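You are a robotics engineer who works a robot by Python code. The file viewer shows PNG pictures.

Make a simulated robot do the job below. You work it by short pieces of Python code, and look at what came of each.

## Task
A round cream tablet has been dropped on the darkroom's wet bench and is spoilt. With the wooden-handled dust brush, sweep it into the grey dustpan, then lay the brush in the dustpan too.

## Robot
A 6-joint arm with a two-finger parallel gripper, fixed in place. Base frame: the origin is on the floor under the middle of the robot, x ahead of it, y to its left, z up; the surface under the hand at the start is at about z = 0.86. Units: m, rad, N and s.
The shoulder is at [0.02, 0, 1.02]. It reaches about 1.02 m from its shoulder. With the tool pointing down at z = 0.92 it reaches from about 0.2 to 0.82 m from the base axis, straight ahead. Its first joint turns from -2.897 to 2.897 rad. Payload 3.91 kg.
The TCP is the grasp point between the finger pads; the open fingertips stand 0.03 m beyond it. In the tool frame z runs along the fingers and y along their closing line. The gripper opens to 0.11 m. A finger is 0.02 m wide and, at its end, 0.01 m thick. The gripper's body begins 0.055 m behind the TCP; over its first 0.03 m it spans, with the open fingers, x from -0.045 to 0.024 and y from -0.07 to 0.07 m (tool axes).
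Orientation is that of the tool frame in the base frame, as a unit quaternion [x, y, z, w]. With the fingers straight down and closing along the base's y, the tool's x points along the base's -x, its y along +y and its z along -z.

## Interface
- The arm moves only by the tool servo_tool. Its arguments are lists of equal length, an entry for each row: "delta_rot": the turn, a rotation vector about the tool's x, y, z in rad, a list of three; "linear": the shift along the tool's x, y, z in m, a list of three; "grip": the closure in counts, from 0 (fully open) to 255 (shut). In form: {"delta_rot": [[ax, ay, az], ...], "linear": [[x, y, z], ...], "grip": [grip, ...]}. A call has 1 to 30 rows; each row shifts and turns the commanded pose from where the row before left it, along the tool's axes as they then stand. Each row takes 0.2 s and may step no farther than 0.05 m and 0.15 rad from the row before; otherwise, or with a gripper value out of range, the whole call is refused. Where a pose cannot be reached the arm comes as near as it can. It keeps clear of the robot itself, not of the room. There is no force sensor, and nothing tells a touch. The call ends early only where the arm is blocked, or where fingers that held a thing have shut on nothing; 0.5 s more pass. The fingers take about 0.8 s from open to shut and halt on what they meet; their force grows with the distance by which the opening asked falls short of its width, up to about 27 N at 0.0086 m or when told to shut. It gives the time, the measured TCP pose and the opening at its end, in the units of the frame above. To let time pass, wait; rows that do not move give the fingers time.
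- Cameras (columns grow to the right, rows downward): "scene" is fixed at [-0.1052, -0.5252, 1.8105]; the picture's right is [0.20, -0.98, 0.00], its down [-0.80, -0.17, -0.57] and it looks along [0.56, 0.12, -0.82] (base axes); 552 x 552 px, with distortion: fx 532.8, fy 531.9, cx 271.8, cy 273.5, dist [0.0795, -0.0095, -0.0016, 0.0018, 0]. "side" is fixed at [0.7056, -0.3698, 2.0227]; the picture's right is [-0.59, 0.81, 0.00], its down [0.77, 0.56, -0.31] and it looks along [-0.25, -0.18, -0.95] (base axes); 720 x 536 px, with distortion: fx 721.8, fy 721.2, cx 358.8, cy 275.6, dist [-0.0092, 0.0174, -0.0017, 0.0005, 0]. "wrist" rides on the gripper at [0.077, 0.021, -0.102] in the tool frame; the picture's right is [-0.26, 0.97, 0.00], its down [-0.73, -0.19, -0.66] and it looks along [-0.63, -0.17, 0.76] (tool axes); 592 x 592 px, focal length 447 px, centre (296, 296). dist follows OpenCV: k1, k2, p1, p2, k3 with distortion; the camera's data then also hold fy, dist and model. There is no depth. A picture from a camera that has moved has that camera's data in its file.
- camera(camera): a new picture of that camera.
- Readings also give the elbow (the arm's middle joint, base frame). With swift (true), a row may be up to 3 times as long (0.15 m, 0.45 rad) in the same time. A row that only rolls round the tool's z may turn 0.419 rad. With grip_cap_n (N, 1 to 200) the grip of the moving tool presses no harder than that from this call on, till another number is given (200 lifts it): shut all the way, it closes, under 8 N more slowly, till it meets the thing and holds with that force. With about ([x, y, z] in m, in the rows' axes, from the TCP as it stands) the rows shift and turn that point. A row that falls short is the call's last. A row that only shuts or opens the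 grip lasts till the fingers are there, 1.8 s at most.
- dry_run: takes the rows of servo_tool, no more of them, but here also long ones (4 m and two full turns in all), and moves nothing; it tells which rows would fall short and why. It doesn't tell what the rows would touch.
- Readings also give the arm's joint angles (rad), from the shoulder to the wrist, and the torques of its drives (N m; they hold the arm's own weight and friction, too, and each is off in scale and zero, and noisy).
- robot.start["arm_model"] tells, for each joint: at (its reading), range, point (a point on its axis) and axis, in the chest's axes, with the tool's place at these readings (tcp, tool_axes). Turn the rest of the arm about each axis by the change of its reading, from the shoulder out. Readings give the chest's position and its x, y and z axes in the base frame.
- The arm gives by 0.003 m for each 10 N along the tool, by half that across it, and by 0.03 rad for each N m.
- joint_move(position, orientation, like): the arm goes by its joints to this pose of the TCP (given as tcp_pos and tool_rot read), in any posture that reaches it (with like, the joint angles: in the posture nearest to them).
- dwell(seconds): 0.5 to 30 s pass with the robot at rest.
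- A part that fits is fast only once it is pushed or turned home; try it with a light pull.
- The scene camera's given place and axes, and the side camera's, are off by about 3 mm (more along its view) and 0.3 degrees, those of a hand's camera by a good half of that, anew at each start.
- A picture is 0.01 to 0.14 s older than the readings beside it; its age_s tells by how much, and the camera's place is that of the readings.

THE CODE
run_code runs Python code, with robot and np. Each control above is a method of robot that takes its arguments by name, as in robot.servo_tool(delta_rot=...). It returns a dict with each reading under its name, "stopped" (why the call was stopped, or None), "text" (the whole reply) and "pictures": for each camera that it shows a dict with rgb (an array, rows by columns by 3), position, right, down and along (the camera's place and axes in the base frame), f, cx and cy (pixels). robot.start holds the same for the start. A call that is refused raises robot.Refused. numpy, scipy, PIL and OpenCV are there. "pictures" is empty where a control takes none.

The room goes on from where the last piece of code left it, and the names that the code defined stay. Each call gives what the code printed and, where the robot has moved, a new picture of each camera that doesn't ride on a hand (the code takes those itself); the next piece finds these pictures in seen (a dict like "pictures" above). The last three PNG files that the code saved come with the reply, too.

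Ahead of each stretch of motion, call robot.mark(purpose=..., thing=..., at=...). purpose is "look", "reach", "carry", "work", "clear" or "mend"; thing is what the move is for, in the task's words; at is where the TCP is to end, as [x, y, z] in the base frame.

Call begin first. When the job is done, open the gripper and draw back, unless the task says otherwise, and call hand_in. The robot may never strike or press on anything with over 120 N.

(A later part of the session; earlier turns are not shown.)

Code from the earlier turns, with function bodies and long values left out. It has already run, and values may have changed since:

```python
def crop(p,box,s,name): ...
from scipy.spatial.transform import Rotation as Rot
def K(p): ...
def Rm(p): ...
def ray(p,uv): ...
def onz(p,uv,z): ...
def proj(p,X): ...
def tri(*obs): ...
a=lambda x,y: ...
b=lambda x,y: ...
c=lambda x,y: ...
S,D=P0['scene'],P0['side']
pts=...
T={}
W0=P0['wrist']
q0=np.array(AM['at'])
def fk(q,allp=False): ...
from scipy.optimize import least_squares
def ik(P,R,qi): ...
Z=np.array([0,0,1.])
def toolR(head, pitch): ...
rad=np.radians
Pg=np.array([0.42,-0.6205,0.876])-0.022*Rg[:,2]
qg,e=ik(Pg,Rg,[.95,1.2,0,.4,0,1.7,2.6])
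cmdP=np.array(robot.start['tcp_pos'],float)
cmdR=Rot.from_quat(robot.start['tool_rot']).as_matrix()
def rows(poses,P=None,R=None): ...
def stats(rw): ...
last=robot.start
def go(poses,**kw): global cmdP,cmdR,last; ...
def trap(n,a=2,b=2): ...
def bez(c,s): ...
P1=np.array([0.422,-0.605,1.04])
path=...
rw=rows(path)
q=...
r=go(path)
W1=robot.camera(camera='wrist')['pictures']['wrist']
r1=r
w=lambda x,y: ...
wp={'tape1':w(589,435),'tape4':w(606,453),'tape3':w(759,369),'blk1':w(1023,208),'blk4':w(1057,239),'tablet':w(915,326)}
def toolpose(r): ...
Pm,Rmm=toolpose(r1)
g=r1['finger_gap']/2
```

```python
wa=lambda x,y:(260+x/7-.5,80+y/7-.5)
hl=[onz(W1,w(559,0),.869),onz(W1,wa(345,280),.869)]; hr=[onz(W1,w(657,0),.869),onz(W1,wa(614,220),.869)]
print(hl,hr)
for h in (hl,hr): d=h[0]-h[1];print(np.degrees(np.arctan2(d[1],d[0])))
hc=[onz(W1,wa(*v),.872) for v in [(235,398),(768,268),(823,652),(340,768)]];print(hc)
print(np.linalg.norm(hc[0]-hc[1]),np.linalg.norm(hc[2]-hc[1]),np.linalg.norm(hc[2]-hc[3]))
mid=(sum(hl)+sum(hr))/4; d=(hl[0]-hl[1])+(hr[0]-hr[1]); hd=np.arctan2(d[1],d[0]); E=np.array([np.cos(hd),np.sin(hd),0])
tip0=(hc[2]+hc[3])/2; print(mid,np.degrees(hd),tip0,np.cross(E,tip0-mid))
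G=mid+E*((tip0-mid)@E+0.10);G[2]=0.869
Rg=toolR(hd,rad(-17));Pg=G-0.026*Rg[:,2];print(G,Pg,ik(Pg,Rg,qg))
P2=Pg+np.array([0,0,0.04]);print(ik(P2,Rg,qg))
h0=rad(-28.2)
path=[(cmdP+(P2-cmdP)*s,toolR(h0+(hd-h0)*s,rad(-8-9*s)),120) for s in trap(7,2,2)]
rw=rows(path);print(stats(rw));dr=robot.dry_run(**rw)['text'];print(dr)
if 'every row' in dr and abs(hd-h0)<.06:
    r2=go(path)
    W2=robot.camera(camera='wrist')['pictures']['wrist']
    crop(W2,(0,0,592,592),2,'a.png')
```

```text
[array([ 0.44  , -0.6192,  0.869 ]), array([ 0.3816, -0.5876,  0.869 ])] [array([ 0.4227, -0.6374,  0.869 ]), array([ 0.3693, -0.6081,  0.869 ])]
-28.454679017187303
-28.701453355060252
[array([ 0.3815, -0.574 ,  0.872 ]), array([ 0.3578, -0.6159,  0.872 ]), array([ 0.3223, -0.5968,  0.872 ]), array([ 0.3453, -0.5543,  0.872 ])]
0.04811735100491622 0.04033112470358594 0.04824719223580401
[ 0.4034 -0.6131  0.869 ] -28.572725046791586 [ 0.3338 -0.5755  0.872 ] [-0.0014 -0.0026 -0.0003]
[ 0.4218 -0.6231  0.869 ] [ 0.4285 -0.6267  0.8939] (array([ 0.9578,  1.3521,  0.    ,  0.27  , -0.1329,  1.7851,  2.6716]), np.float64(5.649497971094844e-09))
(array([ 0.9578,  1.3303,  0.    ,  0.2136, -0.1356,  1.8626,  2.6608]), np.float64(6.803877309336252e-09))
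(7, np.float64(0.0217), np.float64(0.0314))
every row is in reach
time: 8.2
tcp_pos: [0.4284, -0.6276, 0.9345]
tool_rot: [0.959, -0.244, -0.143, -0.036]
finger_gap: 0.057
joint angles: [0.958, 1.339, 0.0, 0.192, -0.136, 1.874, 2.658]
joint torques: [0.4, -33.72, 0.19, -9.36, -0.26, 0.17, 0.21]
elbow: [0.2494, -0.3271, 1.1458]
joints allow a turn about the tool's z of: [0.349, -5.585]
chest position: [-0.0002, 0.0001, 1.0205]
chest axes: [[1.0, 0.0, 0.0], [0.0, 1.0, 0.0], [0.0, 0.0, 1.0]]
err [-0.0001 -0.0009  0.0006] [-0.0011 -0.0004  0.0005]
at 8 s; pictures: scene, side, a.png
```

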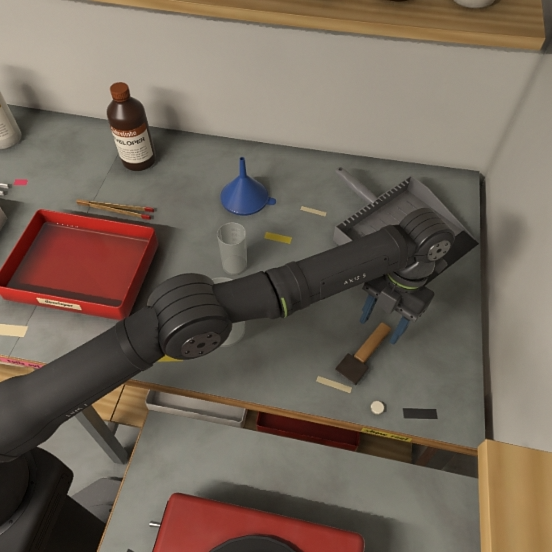

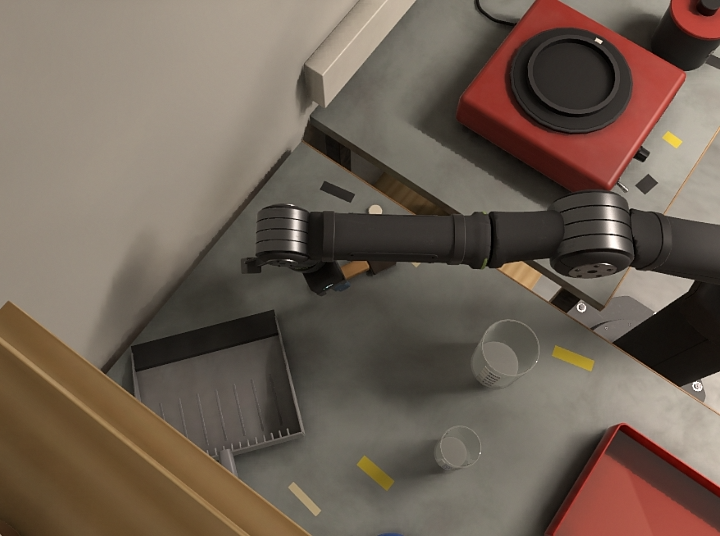

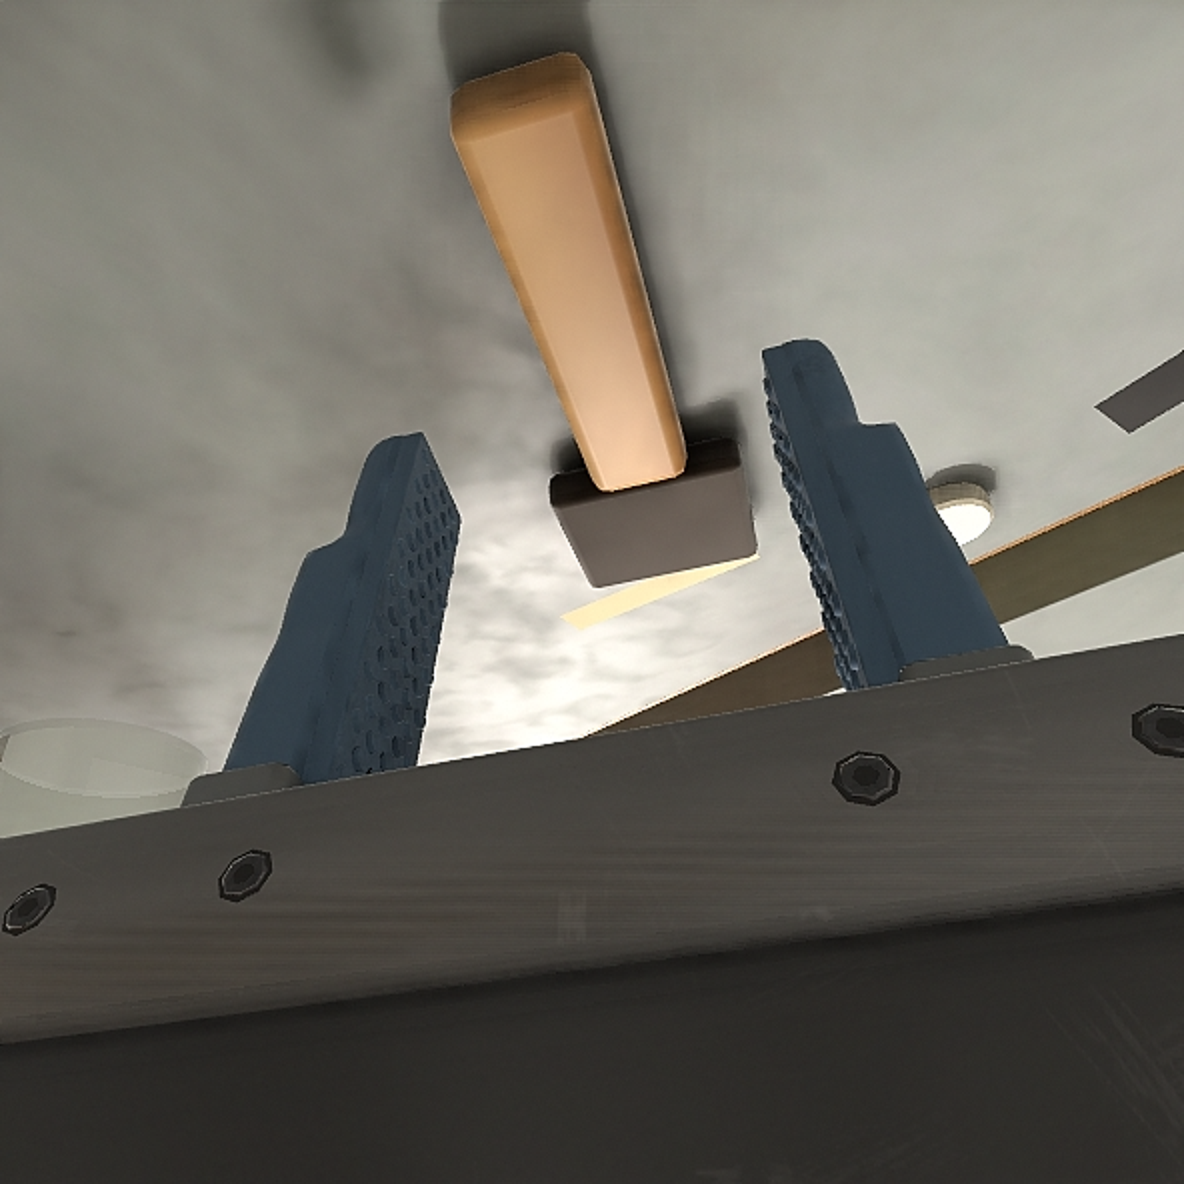

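```python
wb=lambda x,y:(420+x/7-.5,80+y/7-.5)
o1={'tape1':wa(241,962),'tape4':wa(303,1028),'tape3':wa(834,736),'blk1':wb(641,165),'blk4':wb(758,279),
 'hd_tipL':wa(340,768),'hd_tipR':wa(823,652),'hd_bkL':wa(235,398),'hd_bkR':wa(768,268),'neckL':wa(380,338),'neckR':wa(600,283)}
o2={'tape1':w(560,617),'tape4':w(581,630.5),'tape3':w(761,557),'blk1':w(1094,406),'blk4':w(1129,433.5),
 'hd_tipL':w(593,589),'hd_tipR':w(757,553),'hd_bkL':w(553,506),'hd_bkR':w(742,467),'neckL':w(603,492),'neckR':w(682,474)}
for k in o1: print(k,tri((W1,o1[k]),(W2,o2[k])))
crop(W2,(260,190,400,330),7,'a.png')
crop(W2,(452,160,592,300),7,'b.png')
crop(W2,(200,0,340,140),7,'c.png')
```

```text
tape1 (array([ 0.3249, -0.5224,  0.8562]), [np.float64(0.0001), np.float64(0.0001)])
tape4 (array([ 0.3131, -0.521 ,  0.8562]), [np.float64(0.0002), np.float64(0.0002)])
tape3 (array([ 0.3025, -0.5874,  0.8559]), [np.float64(0.0001), np.float64(0.0001)])
blk1 (array([ 0.2936, -0.6844,  0.8558]), [np.float64(0.0002), np.float64(0.0002)])
blk4 (array([ 0.275 , -0.6879,  0.856 ]), [np.float64(0.0003), np.float64(0.0003)])
hd_tipL (array([ 0.3427, -0.5525,  0.8675]), [np.float64(0.0001), np.float64(0.0001)])
hd_tipR (array([ 0.3185, -0.5949,  0.8659]), [np.float64(0.0002), np.float64(0.0002)])
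hd_bkL (array([ 0.3796, -0.5726,  0.8679]), [np.float64(0.0001), np.float64(0.0001)])
hd_bkR (array([ 0.3559, -0.6151,  0.8682]), [np.float64(0.0001), np.float64(0.0001)])
neckL (array([ 0.3756, -0.5863,  0.8694]), [np.float64(0.0), np.float64(0.0)])
neckR (array([ 0.3655, -0.6036,  0.8687]), [np.float64(0.0), np.float64(0.0)])
at 8 s; pictures: a.png, b.png, c.png
```

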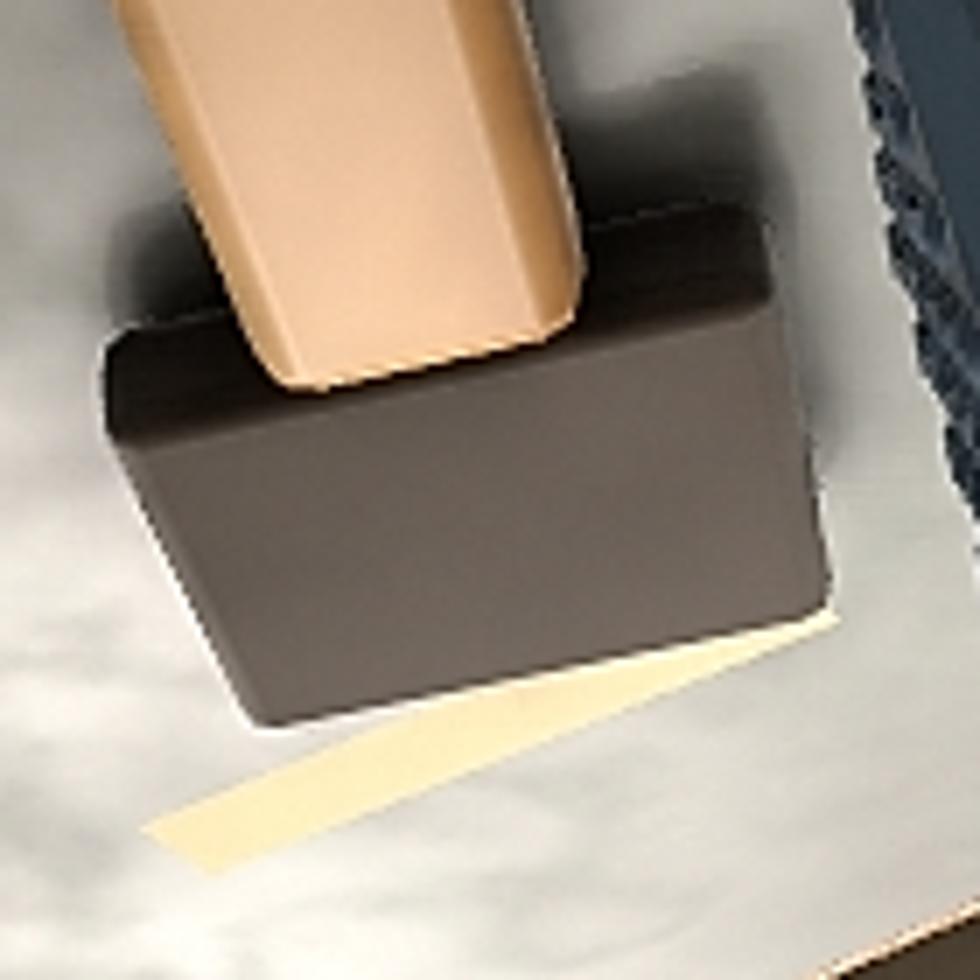

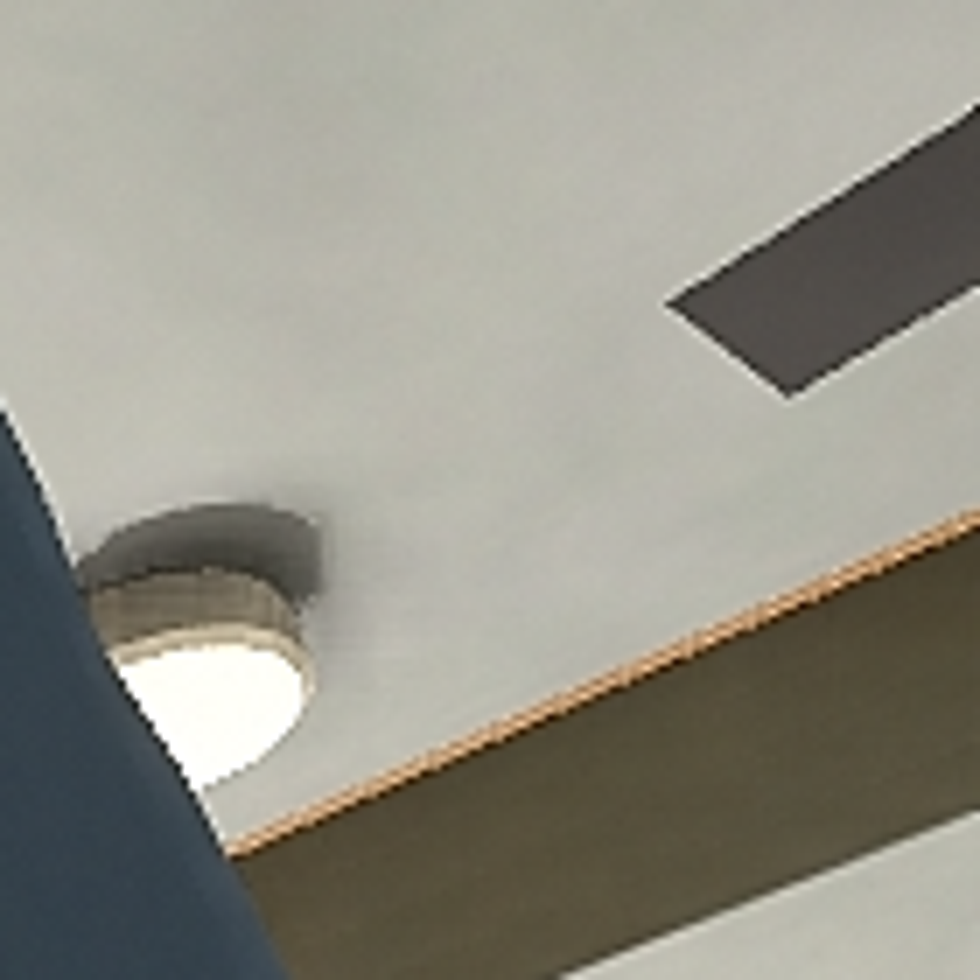

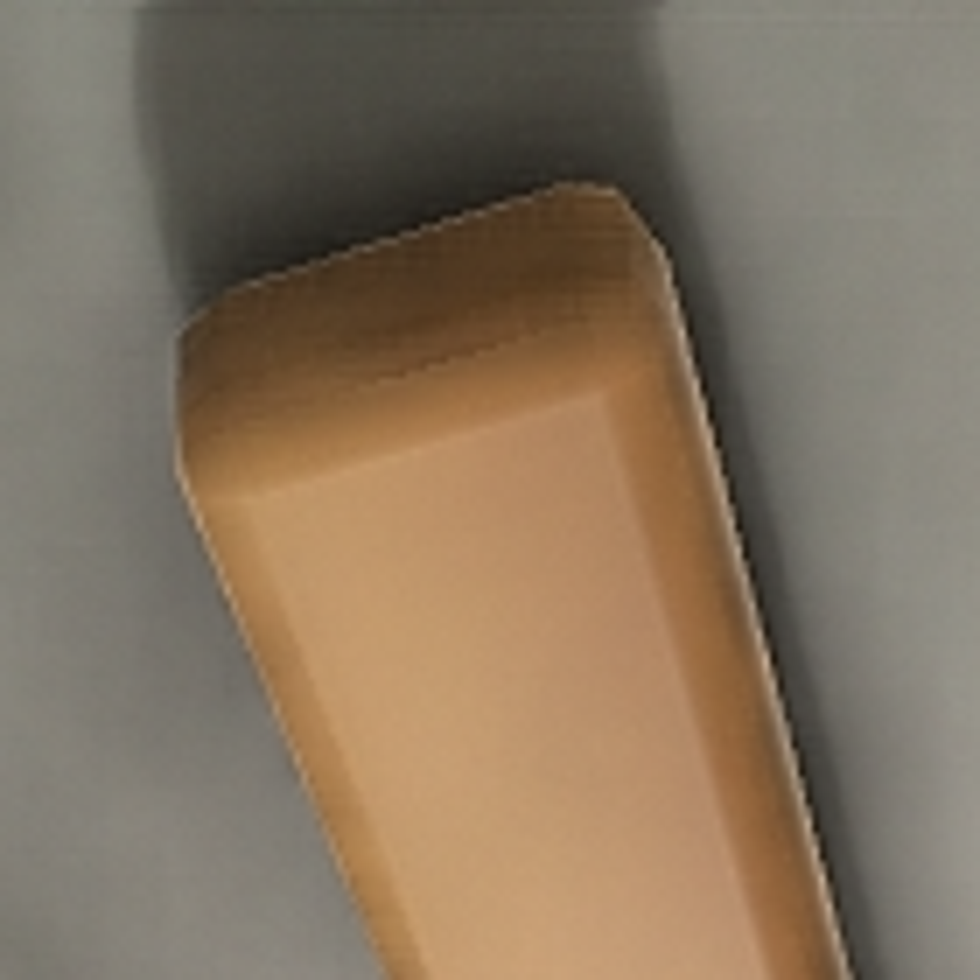

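```python
def campose(p,d):
    q=dict(p); Rr=Rot.from_rotvec(d[3:]).as_matrix(); q['position']=p['position']+d[:3]
    for k in ('right','down','along'): q[k]=Rr@p[k]
    return q
def orth(M): u,_,v=np.linalg.svd(M);return u@v
# nominal mount
ms=[]
for Wk,rk in ((W0,robot.start),(W1,r1),(W2,r2)):
    p,R=toolpose(rk); ms.append((R.T@(Wk['position']-p),Rm(Wk)@R))
mP=np.mean([m[0] for m in ms],0); mR=orth(np.mean([m[1] for m in ms],0)); print(mP,mR)
def tool_from_cam(Wk):
    R=orth(Rm(Wk)).T@mR; return Wk['position']-R@mP,R
def wcam(P,R,dm):
    Rc=mR@Rot.from_rotvec(dm[3:]).as_matrix().T@R.T
    return dict(position=P+R@(mP+dm[:3]),right=Rc[0],down=Rc[1],along=Rc[2],f=447.1,cx=295.5,cy=295.5)
w2a=lambda x,y:(260+x/7-.5,190+y/7-.5); w2b=lambda x,y:(452+x/7-.5,160+y/7-.5); w2c=lambda x,y:(200+x/7-.5,y/7-.5); wc=lambda x,y:(160+x/4-.5,150+y/4-.5)
o2.update({'tape1':w2a(138,829),'tape4':w2a(213,877),'tape3':w2a(843,620),'blk1':w2b(662,303),'blk4':w2b(789,400)})
flat=['tape1','tape2','tape3','tape4','blk1','blk2','blk3','blk4','tapeB1','lipL','lipR']
OBS=[('S',k,pts[k][0]) for k in flat]+[('D',k,pts[k][1]) for k in flat]
OBS+=[('W1',k,o1[k]) for k in o1 if k in flat]+[('W2',k,o2[k]) for k in o2 if k in flat]
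FING=[((.01,-.0285,.03),wc(205,264)),((-.01,-.0285,.03),wc(284,440)),((.01,.0285,.03),wc(884,101))]
WV={'W1':W1,'W2':W2}; free=[]
def BA():
    wn=list(WV); tp={k:tool_from_cam(WV[k]) for k in wn}
    n0=19+6*len(wn)
    x0=np.r_[np.zeros(18),0.86,np.zeros(6*len(wn)),np.concatenate([T[k][:2] for k in flat]+[T[k] for k in free])]
    def un(x):
        C={'S':campose(S,x[:6]),'D':campose(D,x[6:12])}
        for i,k in enumerate(wn):
            d=x[19+6*i:25+6*i]; C[k]=wcam(tp[k][0]+d[:3],Rot.from_rotvec(d[3:]).as_matrix()@tp[k][1],x[12:18])
        X={k:np.r_[x[n0+2*i:n0+2*i+2],x[18]] for i,k in enumerate(flat)}
        n1=n0+2*len(flat)
        X.update({k:x[n1+3*i:n1+3*i+3] for i,k in enumerate(free)})
        return C,X
    def f(x):
        C,X=un(x); r=[(proj(C[c],X[k])[0]-uv)/(.4) for c,k,uv in OBS]
        ct=wcam(np.zeros(3),np.eye(3),x[12:18]); r+=[(proj(ct,np.array(v))[0]-uv)/1.5 for v,uv in FING]
        for p,d in ((S,x[:6]),(D,x[6:12])): r+=[Rm(p)@d[:3]/np.array([.003,.003,.006]),d[3:]/.004]
        r+=[x[12:15]/.0017,x[15:18]/.0025]
        for i in range(len(wn)): r+=[x[19+6*i:22+6*i]/.0007,x[22+6*i:25+6*i]/.0015]
        return np.concatenate(r)
    s=least_squares(f,x0,x_scale=.001); cov=np.linalg.inv(s.jac.T@s.jac)
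    print('cost',2*s.cost,len(s.fun)-len(x0),'zt',s.x[18],np.sqrt(cov[18,18]));print(s.x[:18].reshape(3,6));print(s.x[19:n0].reshape(-1,6))
    return s.x,*un(s.x)
xb,CB,XB=BA();print(XB)
for rk in (r1,r2): 
    p,R=fk(np.array(rk['joint angles']));print(p,rk['tcp_pos'],Rot.from_matrix(R@toolpose(rk)[1].T).as_rotvec())
```

```text
[ 0.0774  0.0194 -0.1026] [[-0.2567  0.9665  0.0008]
 [-0.7301 -0.1934 -0.6554]
 [-0.6333 -0.1689  0.7553]]
cost 16.506036750165045 47 zt 0.8560477100528436 0.0014041250498349495
[[-0.0026  0.0009  0.0007  0.0005  0.0044 -0.0011]
 [ 0.0012  0.0005 -0.0015  0.0024 -0.0004  0.002 ]
 [ 0.0009 -0.0001  0.0007  0.0005  0.0001 -0.0004]]
[[-0.0001  0.0001 -0.0003  0.0002 -0.0001 -0.0002]
 [ 0.0001 -0.0002  0.0004 -0.      0.0001  0.0002]]
{'tape1': array([ 0.3256, -0.523 ,  0.856 ]), 'tape2': array([ 0.3151, -0.5897,  0.856 ]), 'tape3': array([ 0.3034, -0.5881,  0.856 ]), 'tape4': array([ 0.3138, -0.5215,  0.856 ]), 'blk1': array([ 0.2948, -0.6846,  0.856 ]), 'blk2': array([ 0.3054, -0.7446,  0.856 ]), 'blk3': array([ 0.2874, -0.7473,  0.856 ]), 'blk4': array([ 0.2762, -0.6882,  0.856 ]), 'tapeB1': array([ 0.7485, -0.418 ,  0.856 ]), 'lipL': array([ 0.5278, -0.6733,  0.856 ]), 'lipR': array([ 0.7158, -0.8248,  0.856 ])}
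[ 0.4226 -0.6052  1.0407] [0.4213, -0.6061, 1.0425] [ 0.0018 -0.0006  0.003 ]
[ 0.4292 -0.6281  0.9354] [0.4284, -0.6276, 0.9345] [ 0.0003 -0.0006  0.0004]
at 8 s; pictures: none, as the robot has not moved
```

```python
zt=0.856
C2=CB['W2'];C1=CB['W1']
print(tri((C1,wa(385,318)),(C2,w2a(303,385))),tri((C1,wa(580,267)),(C2,w2a(538,335))))
hq=[onz(C2,v,.8695) for v in (w2c(245,500),w2c(605,395),w2a(303,385),w2a(538,335))];print(hq,np.linalg.norm(hq[0]-hq[1]),np.linalg.norm(hq[2]-hq[3]))
he,hn=(hq[0]+hq[1])/2,(hq[2]+hq[3])/2
d=he-hn;hd=np.arctan2(d[1],d[0]);E=np.array([np.cos(hd),np.sin(hd),0]);print(np.degrees(hd))
hh={k:tri((C1,o1[k]),(C2,v))[0] for k,v in {'hd_tipL':w2a(255,733),'hd_tipR':w2a(835,603),'hd_bkL':w2a(113,452),'hd_bkR':w2a(779,303)}.items()};print(hh)
tip0=(hh['hd_tipL']+hh['hd_tipR'])/2;print(tip0,(he-tip0)@E,np.cross(E,tip0-hn)[2])
G=hn+E*((tip0-hn)@E+0.102);G[2]=zt+0.0065
Rg=toolR(hd,rad(-17));Pg=G-(0.889-G[2])/np.cos(rad(17))*Rg[:,2];print(G,Pg,cmdP,ik(Pg,Rg,qg))
tab=tri((CB['S'],pts['tablet'][0]),(CB['D'],pts['tablet'][1]),(C1,wb(263,592)));print(tab)
for k in ('rampL','rampR','backL'): print(k,tri((CB['S'],pts[k][0]),(CB['D'],pts[k][1])))
print('beaker top',tri((CB['S'],(220.5,296)),(CB['D'],(510,347))))
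```

```text
(array([ 0.3777, -0.5889,  0.8706]), [np.float64(0.0003), np.float64(0.0003)]) (array([ 0.3699, -0.6042,  0.8711]), [np.float64(0.0), np.float64(0.0)])
[array([ 0.4586, -0.6325,  0.8695]), array([ 0.4503, -0.6476,  0.8695]), array([ 0.3764, -0.5883,  0.8695]), array([ 0.3682, -0.603 ,  0.8695])] 0.017228036712219678 0.016897181914524953
-28.384107209657518
{'hd_tipL': array([ 0.3434, -0.5531,  0.8675]), 'hd_tipR': array([ 0.3187, -0.5955,  0.8653]), 'hd_bkL': array([ 0.3809, -0.5736,  0.8693]), 'hd_bkR': array([ 0.3563, -0.6155,  0.8676])}
[ 0.3311 -0.5743  0.8664] 0.1397832938005603 -0.0008019644782575296
[ 0.4212 -0.6221  0.8625] [ 0.4283 -0.6259  0.889 ] [ 0.4285 -0.6267  0.9339] (array([ 0.9571,  1.3511,  0.    ,  0.2841, -0.1332,  1.7717,  2.6708]), np.float64(1.4985936530032926e-11))
(array([ 0.2837, -0.6388,  0.8627]), [np.float64(0.0003), np.float64(0.0003), np.float64(0.0001)])
rampL (array([ 0.5577, -0.6417,  0.864 ]), [np.float64(0.0009), np.float64(0.0009)])
rampR (array([ 0.7409, -0.7897,  0.8634]), [np.float64(0.0), np.float64(0.0)])
backL (array([ 0.6619, -0.5066,  0.9053]), [np.float64(0.0012), np.float64(0.0012)])
beaker top (array([ 0.3876, -0.3239,  0.9808]), [np.float64(0.0), np.float64(0.0)])
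at 8 s; pictures: none, as the robot has not moved
```

```python
path=[(cmdP+(Pg-cmdP)*s,Rg,120+30*s) for s in trap(5,1,3)]+[(Pg,Rg,255)]
r3=go(path)
W3=robot.camera(camera='wrist')['pictures']['wrist']
crop(W3,(0,0,592,592),2,'a.png')
```

```text
time: 9.9
tcp_pos: [0.4306, -0.6254, 0.8915]
tool_rot: [0.959, -0.241, -0.144, -0.036]
finger_gap: 0.0228
joint angles: [0.955, 1.354, 0.0, 0.274, -0.134, 1.782, 2.667]
joint torques: [1.92, -30.42, 0.18, -7.05, -0.34, -0.19, 0.22]
elbow: [0.2541, -0.3318, 1.1425]
joints allow a turn about the tool's z of: [0.349, -5.585]
chest position: [-0.0002, 0.0002, 1.0205]
chest axes: [[1.0, 0.0, 0.0], [0.0, 1.0, -0.0001], [0.0, 0.0001, 1.0]]
err [0.0023 0.0005 0.0025] [0.0003 0.0013 0.003 ]
at 10 s; pictures: scene, side, a.png
```

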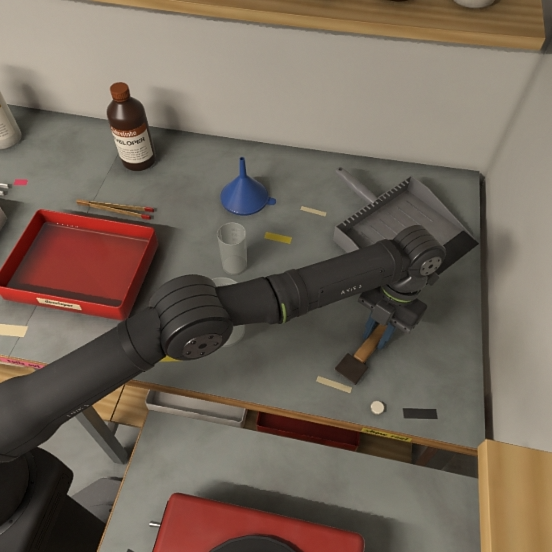

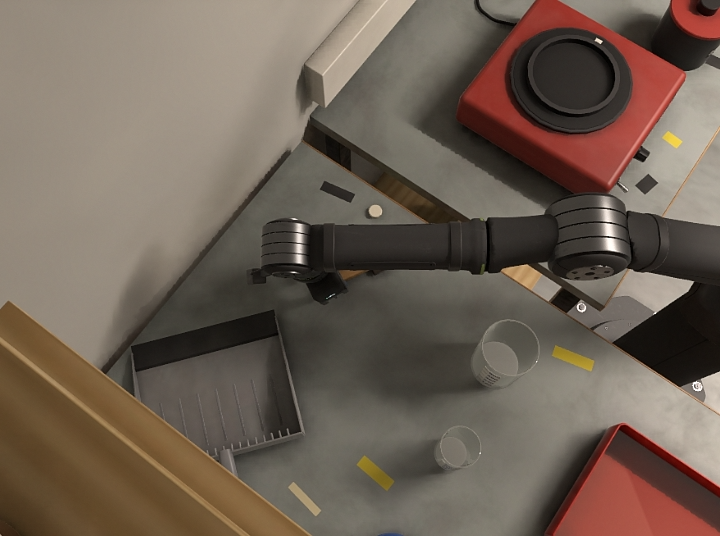

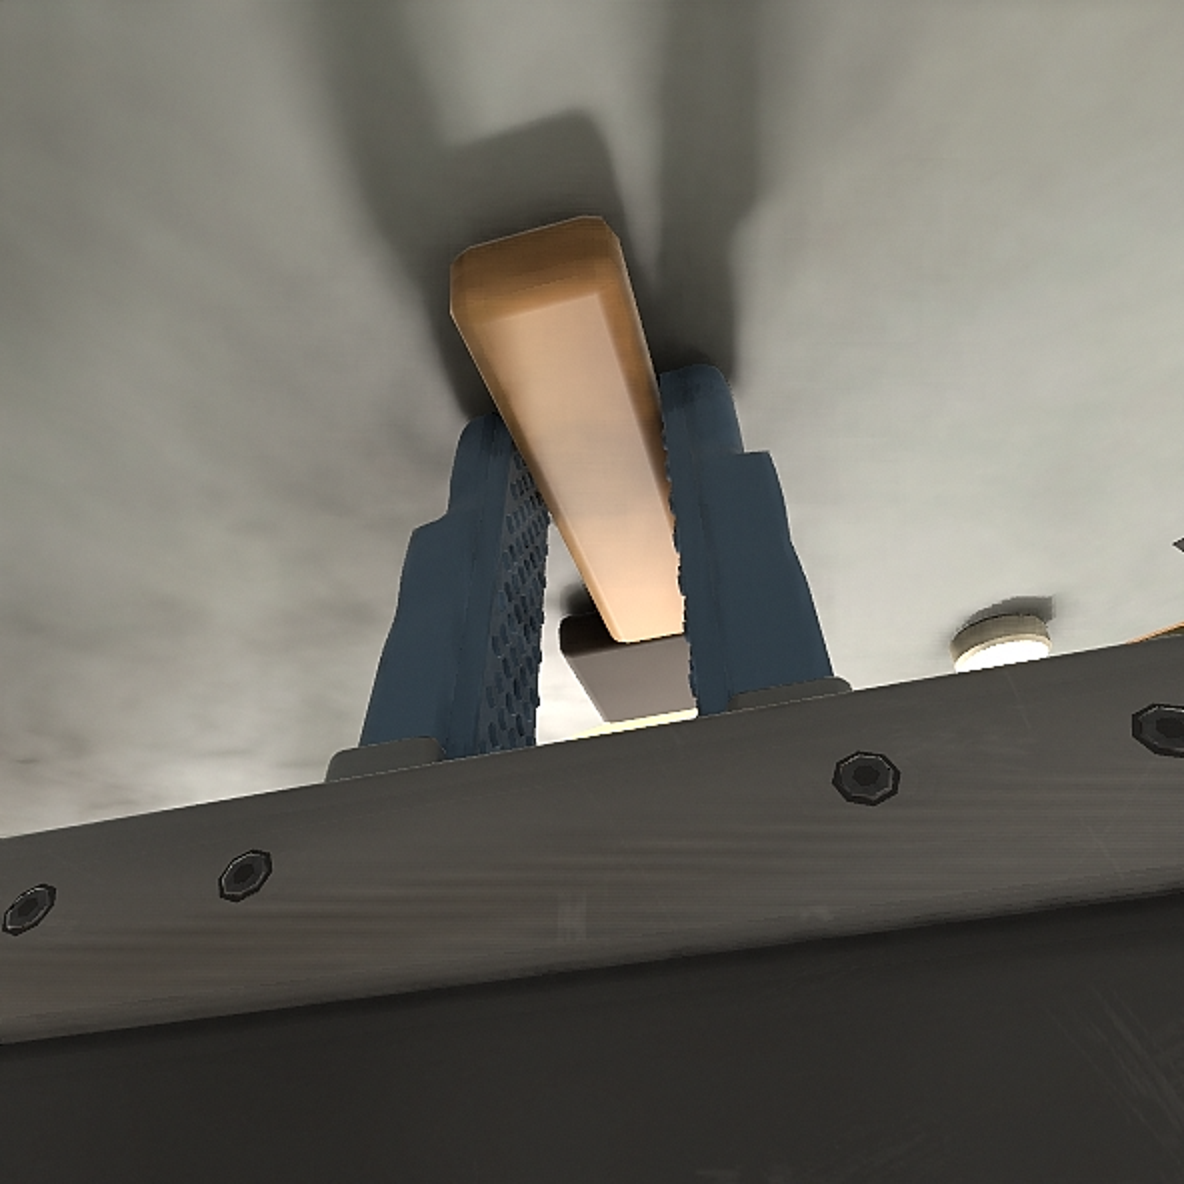

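```python
p,R=fk(np.array(r3['joint angles']));print(p,r3['tcp_pos'],Rot.from_matrix(R@Rg.T).as_rotvec())
print(fk(np.array(robot.start['joint angles']))[0],fk(q0)[0])
CT=wcam(np.zeros(3),np.eye(3),xb[12:18])
for nm,(P_,R_) in {'meas':tool_from_cam(W3),'cmd':(Pg,Rg),'fk':(p,R)}.items():
    C3=wcam(P_,R_,xb[12:18]);print(nm,(proj(C3,np.array(hq+[hh['hd_tipL'],hh['hd_bkL'],XB['blk1']]))*2+1).round(1).tolist())
crop(W3,(260,280,380,390),8,'a.png')
crop(W3,(462,250,592,360),8,'b.png')
crop(W3,(210,95,390,280),5,'c.png')
```

```text
[ 0.4296 -0.6252  0.8909] [0.4306, -0.6254, 0.8915] [0.0029 0.0019 0.0044]
[ 0.4474 -0.0502  1.1571] [ 0.4477 -0.0505  1.157 ]
meas [[476.2, 314.4], [600.7, 282.7], [625.2, 636.8], [700.9, 622.8], [605.1, 720.4], [563.0, 654.4], [1167.1, 538.8]]
cmd [[473.2, 319.9], [600.7, 287.5], [626.6, 645.4], [703.5, 631.4], [606.5, 728.8], [563.5, 663.0], [1177.8, 546.1]]
fk [[485.1, 312.0], [611.6, 280.4], [630.8, 637.6], [707.3, 623.9], [609.3, 721.3], [568.0, 655.0], [1176.7, 541.1]]
at 10 s; pictures: a.png, b.png, c.png
```

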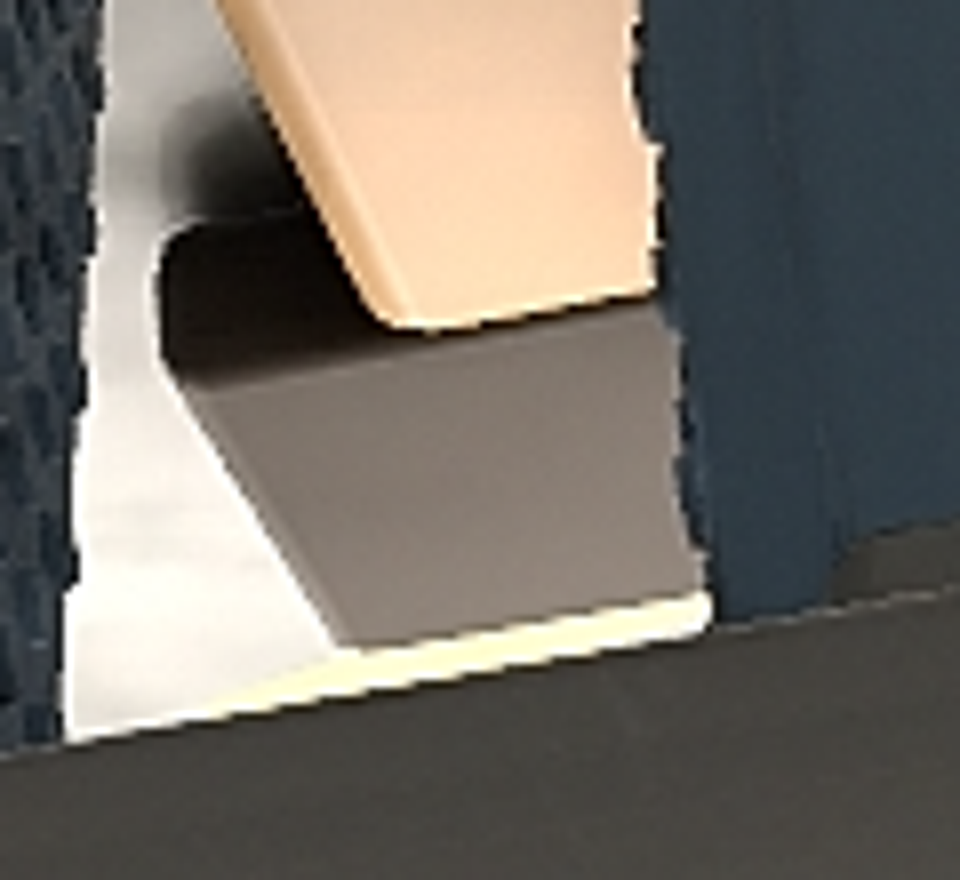

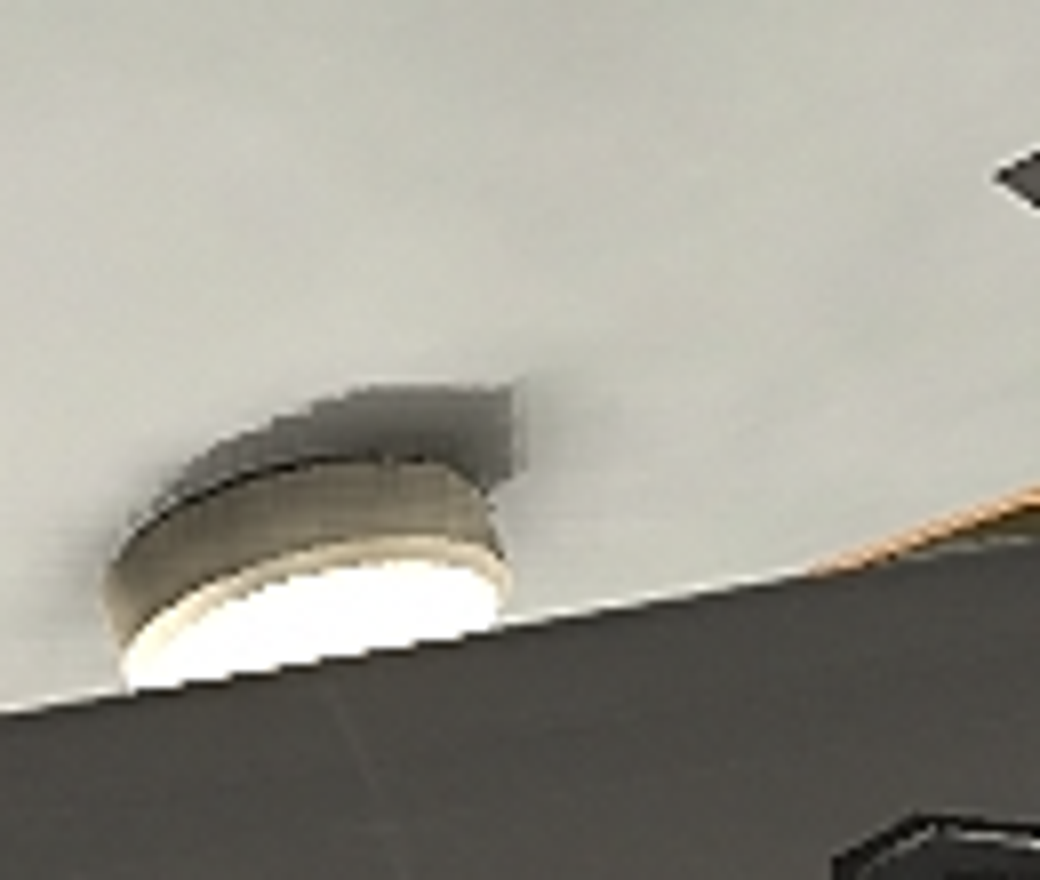

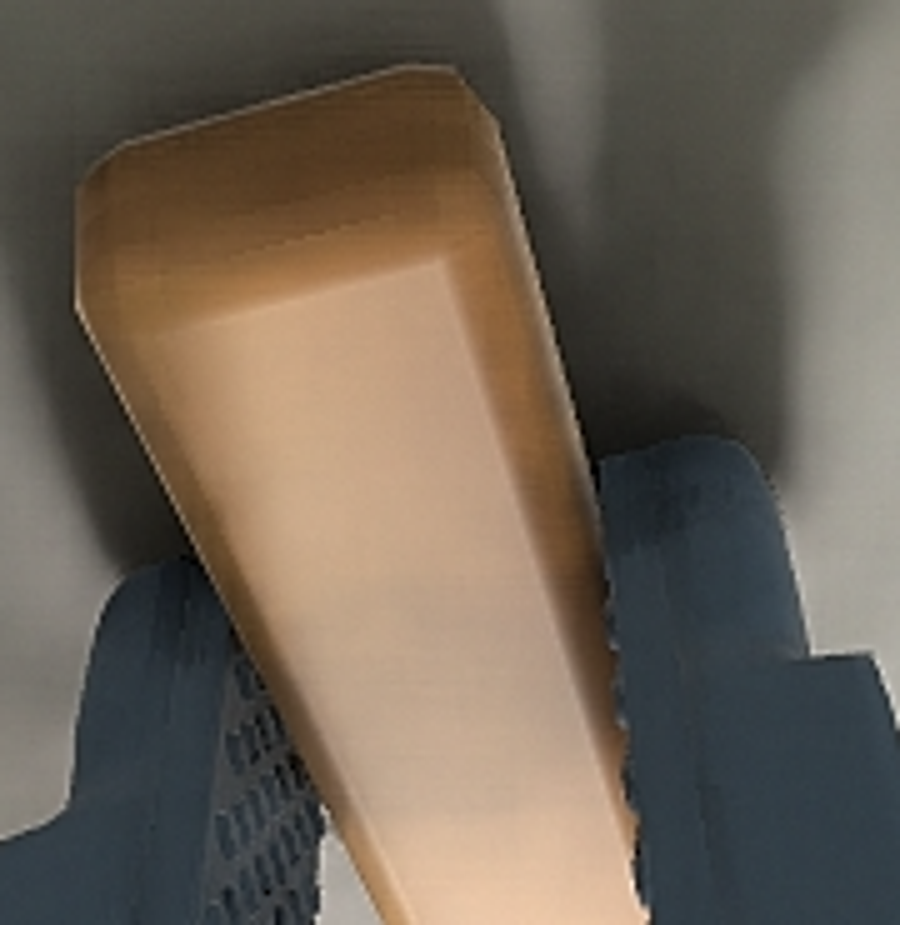

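```python
Pgr=np.array([0.4293,-0.6254,0.8905])
tipT=Rg.T@(np.r_[tip0[:2],0.8620]-Pgr); tipT[1]=0; print(tipT)
bx=Rg.T@(E+0.01*Z); bx/=np.linalg.norm(bx); by=np.array([0,-1.,0]); bz=np.cross(bx,by); RB=np.array([bx,by,bz]).T; print(RB)
edgeT=tipT-0.006*bz     # front bottom edge centre of the bristles, tool frame
L0=XB['lipL'].copy();U=XB['lipR']-L0;U/=np.linalg.norm(U);N=np.cross(Z,U);aU=np.arctan2(U[1],U[0])
un=lambda X:np.array([(X-L0)@U,(X-L0)@N,X[2]-zt])
tabP=tab[0];print(un(tabP))
print('hotplate',tri((CB['S'],(152,524)),(CB['D'],(626,190))),tri((CB['S'],(175,497)),(CB['D'],(599,195))),tri((CB['S'],(361,539)),(CB['D'],(462,97))))
hs=aU+rad(12);sv=np.array([np.cos(hs),np.sin(hs),0])
e0=cmdP+cmdR@edgeT; e1=tabP-0.022*sv; e1[2]=zt+0.012
path=[]
for s in trap(15,3,3):
    R=toolR(hd+(hs-hd)*s,rad(-17+83*(0.5*s+0.5*s*s*(3-2*s))))
    e=bez([e0,e0+0.06*Z,e1+0.05*Z,e1],s); path.append((e-R@edgeT,R,255))
q=qg
for p,r,g in path:
    q,e=ik(p,r,q);print(p,p+r@edgeT,q,round(e,4),fk(q,True)[2][5])
rw=rows(path);print(stats(rw));print(robot.dry_run(**rw)['text'])
```

```text
[-0.0975  0.      0.0596]
[[ 0.9533  0.     -0.3019]
 [-0.     -1.     -0.    ]
 [-0.3019  0.     -0.9533]]
[-0.2117 -0.1264  0.0067]
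hotplate (array([ 0.0111, -0.3064,  0.8924]), [np.float64(0.0005), np.float64(0.0005)]) (array([ 0.0536, -0.336 ,  0.9066]), [np.float64(0.0032), np.float64(0.0032)]) (array([ 0.0492, -0.624 ,  0.9345]), [np.float64(0.0004), np.float64(0.0004)])
[ 0.4278 -0.6257  0.8944] [ 0.3309 -0.5734  0.8582] [ 0.9592  1.3278  0.      0.315  -0.1263  1.7496  2.6705] 0.0 [ 0.4778 -0.6526  1.0914]
[ 0.4259 -0.6254  0.9054] [ 0.3302 -0.574   0.8651] [ 0.9651  1.2787  0.      0.3806 -0.1104  1.6991  2.6681] 0.0 [ 0.4694 -0.6488  1.1044]
[ 0.4212 -0.6256  0.922 ] [ 0.3281 -0.5757  0.8744] [ 0.9782  1.2011  0.      0.485  -0.0814  1.6104  2.6586] 0.0 [ 0.4527 -0.6425  1.1239]
[ 0.4115 -0.6265  0.9437] [ 0.3235 -0.5796  0.8847] [ 1.0036  1.0949  0.      0.6293 -0.0318  1.4737  2.632 ] 0.0 [ 0.4232 -0.6327  1.1483]
[ 0.398  -0.6276  0.9639] [ 0.3172 -0.5848  0.8927] [1.0381 0.9908 0.     0.7744 0.0343 1.3223 2.5838] 0.0 [ 0.3865 -0.6215  1.1685]
[ 0.381  -0.6285  0.9817] [ 0.3098 -0.5909  0.8983] [1.0817 0.8938 0.     0.9164 0.1243 1.1645 2.5059] 0.0 [ 0.3443 -0.6091  1.1825]
[ 0.3613 -0.6289  0.996 ] [ 0.3017 -0.5976  0.9017] [1.1335 0.8092 0.     1.0514 0.2492 1.0104 2.3873] 0.0 [ 0.2987 -0.596   1.1885]
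[ 0.3398 -0.6288  1.0061] [ 0.2934 -0.6046  0.9027] [1.1919 0.7418 0.     1.1757 0.4224 0.8745 2.2149] 0.0 [ 0.2522 -0.5831  1.1858]
[ 0.3177 -0.6281  1.0115] [ 0.2852 -0.6113  0.9015] [1.2537 0.6954 0.     1.2858 0.6511 0.7748 1.9816] 0.0 [ 0.2074 -0.5709  1.1746]
[ 0.2963 -0.627   1.012 ] [ 0.2778 -0.6175  0.898 ] [1.3147 0.6719 0.     1.3787 0.9192 0.7277 1.7042] 0.0 [ 0.1667 -0.56    1.1561]
[ 0.2769 -0.6254  1.008 ] [ 0.2716 -0.6227  0.8923] [1.3705 0.6704 0.     1.453  1.1815 0.736  1.4284] 0.0 [ 0.1319 -0.5509  1.1322]
[ 0.2609 -0.6234  0.9999] [ 0.267  -0.6265  0.8842] [1.4168 0.6868 0.     1.5089 1.3953 0.7831 1.198 ] 0.0 [ 0.1044 -0.5434  1.1054]
[ 0.2518 -0.6216  0.9917] [ 0.2648 -0.6283  0.8767] [1.4434 0.7072 0.     1.54   1.5154 0.8286 1.0642] 0.0 [ 0.0891 -0.5388  1.085 ]
[ 0.2473 -0.6202  0.9854] [ 0.2642 -0.6288  0.8711] [1.4567 0.7229 0.     1.5562 1.5778 0.8582 0.9925] 0.0 [ 0.0815 -0.5361  1.0718]
[ 0.2456 -0.6195  0.982 ] [ 0.2641 -0.6289  0.868 ] [1.4619 0.7311 0.     1.5632 1.6043 0.8719 0.9614] 0.0 [ 0.0785 -0.5348  1.0654]
(15, np.float64(0.0246), np.float64(0.1507))
every row is in reach
at 10 s; pictures: scene, side
```

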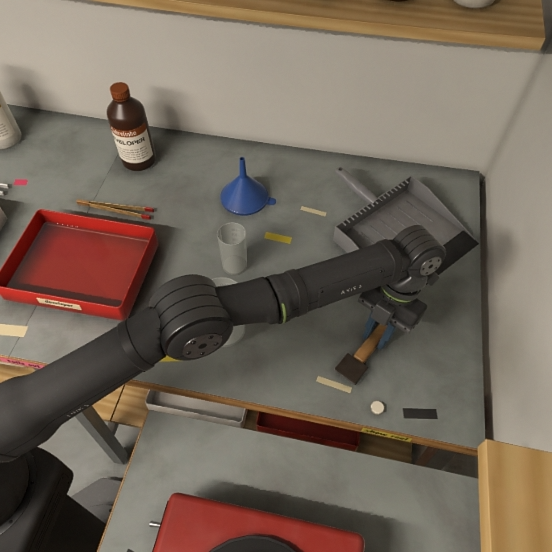

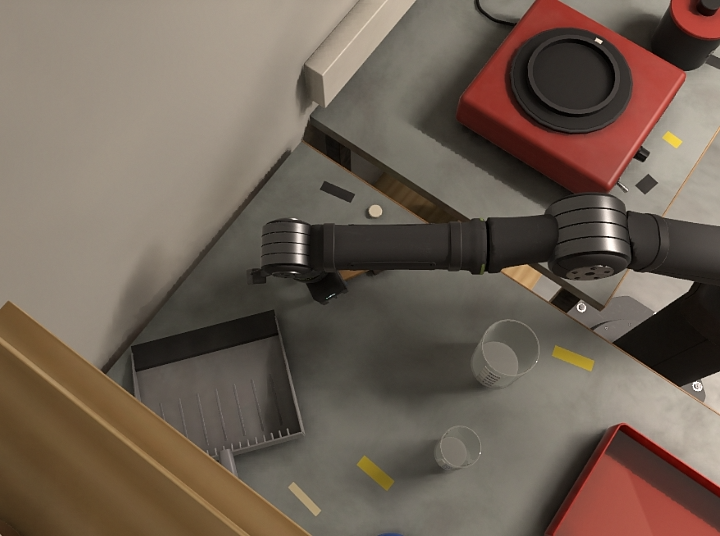

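```python
path=[]
for s in trap(17,3,3):
    R=toolR(hd+(hs-hd)*s,rad(-17+83*(0.5*s+0.5*s*s*(3-2*s))))
    e=bez([e0,e0+0.06*Z,e1+0.05*Z,e1],s); path.append((e-R@edgeT,R,255))
robot.mark(purpose='carry',thing='dust brush, to behind the tablet',at=path[-1][0].tolist())
r4=go(path)
W4=robot.camera(camera='wrist')['pictures']['wrist']
crop(W4,(0,0,592,592),2,'a.png');crop(W4,(260,280,380,390),8,'b.png')
D4=robot.camera(camera='side')['pictures']['side'];crop(D4,(310,130,450,270),7,'c.png')
print(fk(np.array(r4['joint angles']))[0]-cmdP)
```

```text
time: 13.7
tcp_pos: [0.2468, -0.6199, 0.9836]
tool_rot: [0.815, -0.193, 0.531, 0.128]
finger_gap: 0.0228
joint angles: [1.461, 0.731, 0.0, 1.56, 1.607, 0.873, 0.958]
joint torques: [0.85, -22.19, 0.27, -6.8, 0.72, 0.54, 0.15]
elbow: [0.0468, -0.2573, 1.3517]
joints allow a turn about the tool's z of: [1.92, -3.84]
chest position: [-0.0002, 0.0001, 1.0205]
chest axes: [[1.0, 0.0, 0.0], [0.0, 1.0, 0.0], [0.0, 0.0, 1.0]]
err [ 0.0012 -0.0004  0.0016] [-0.005  -0.0018  0.0016]
[ 0.0009 -0.0011  0.0017]
at 14 s; pictures: scene, side, a.png, b.png, c.png
```

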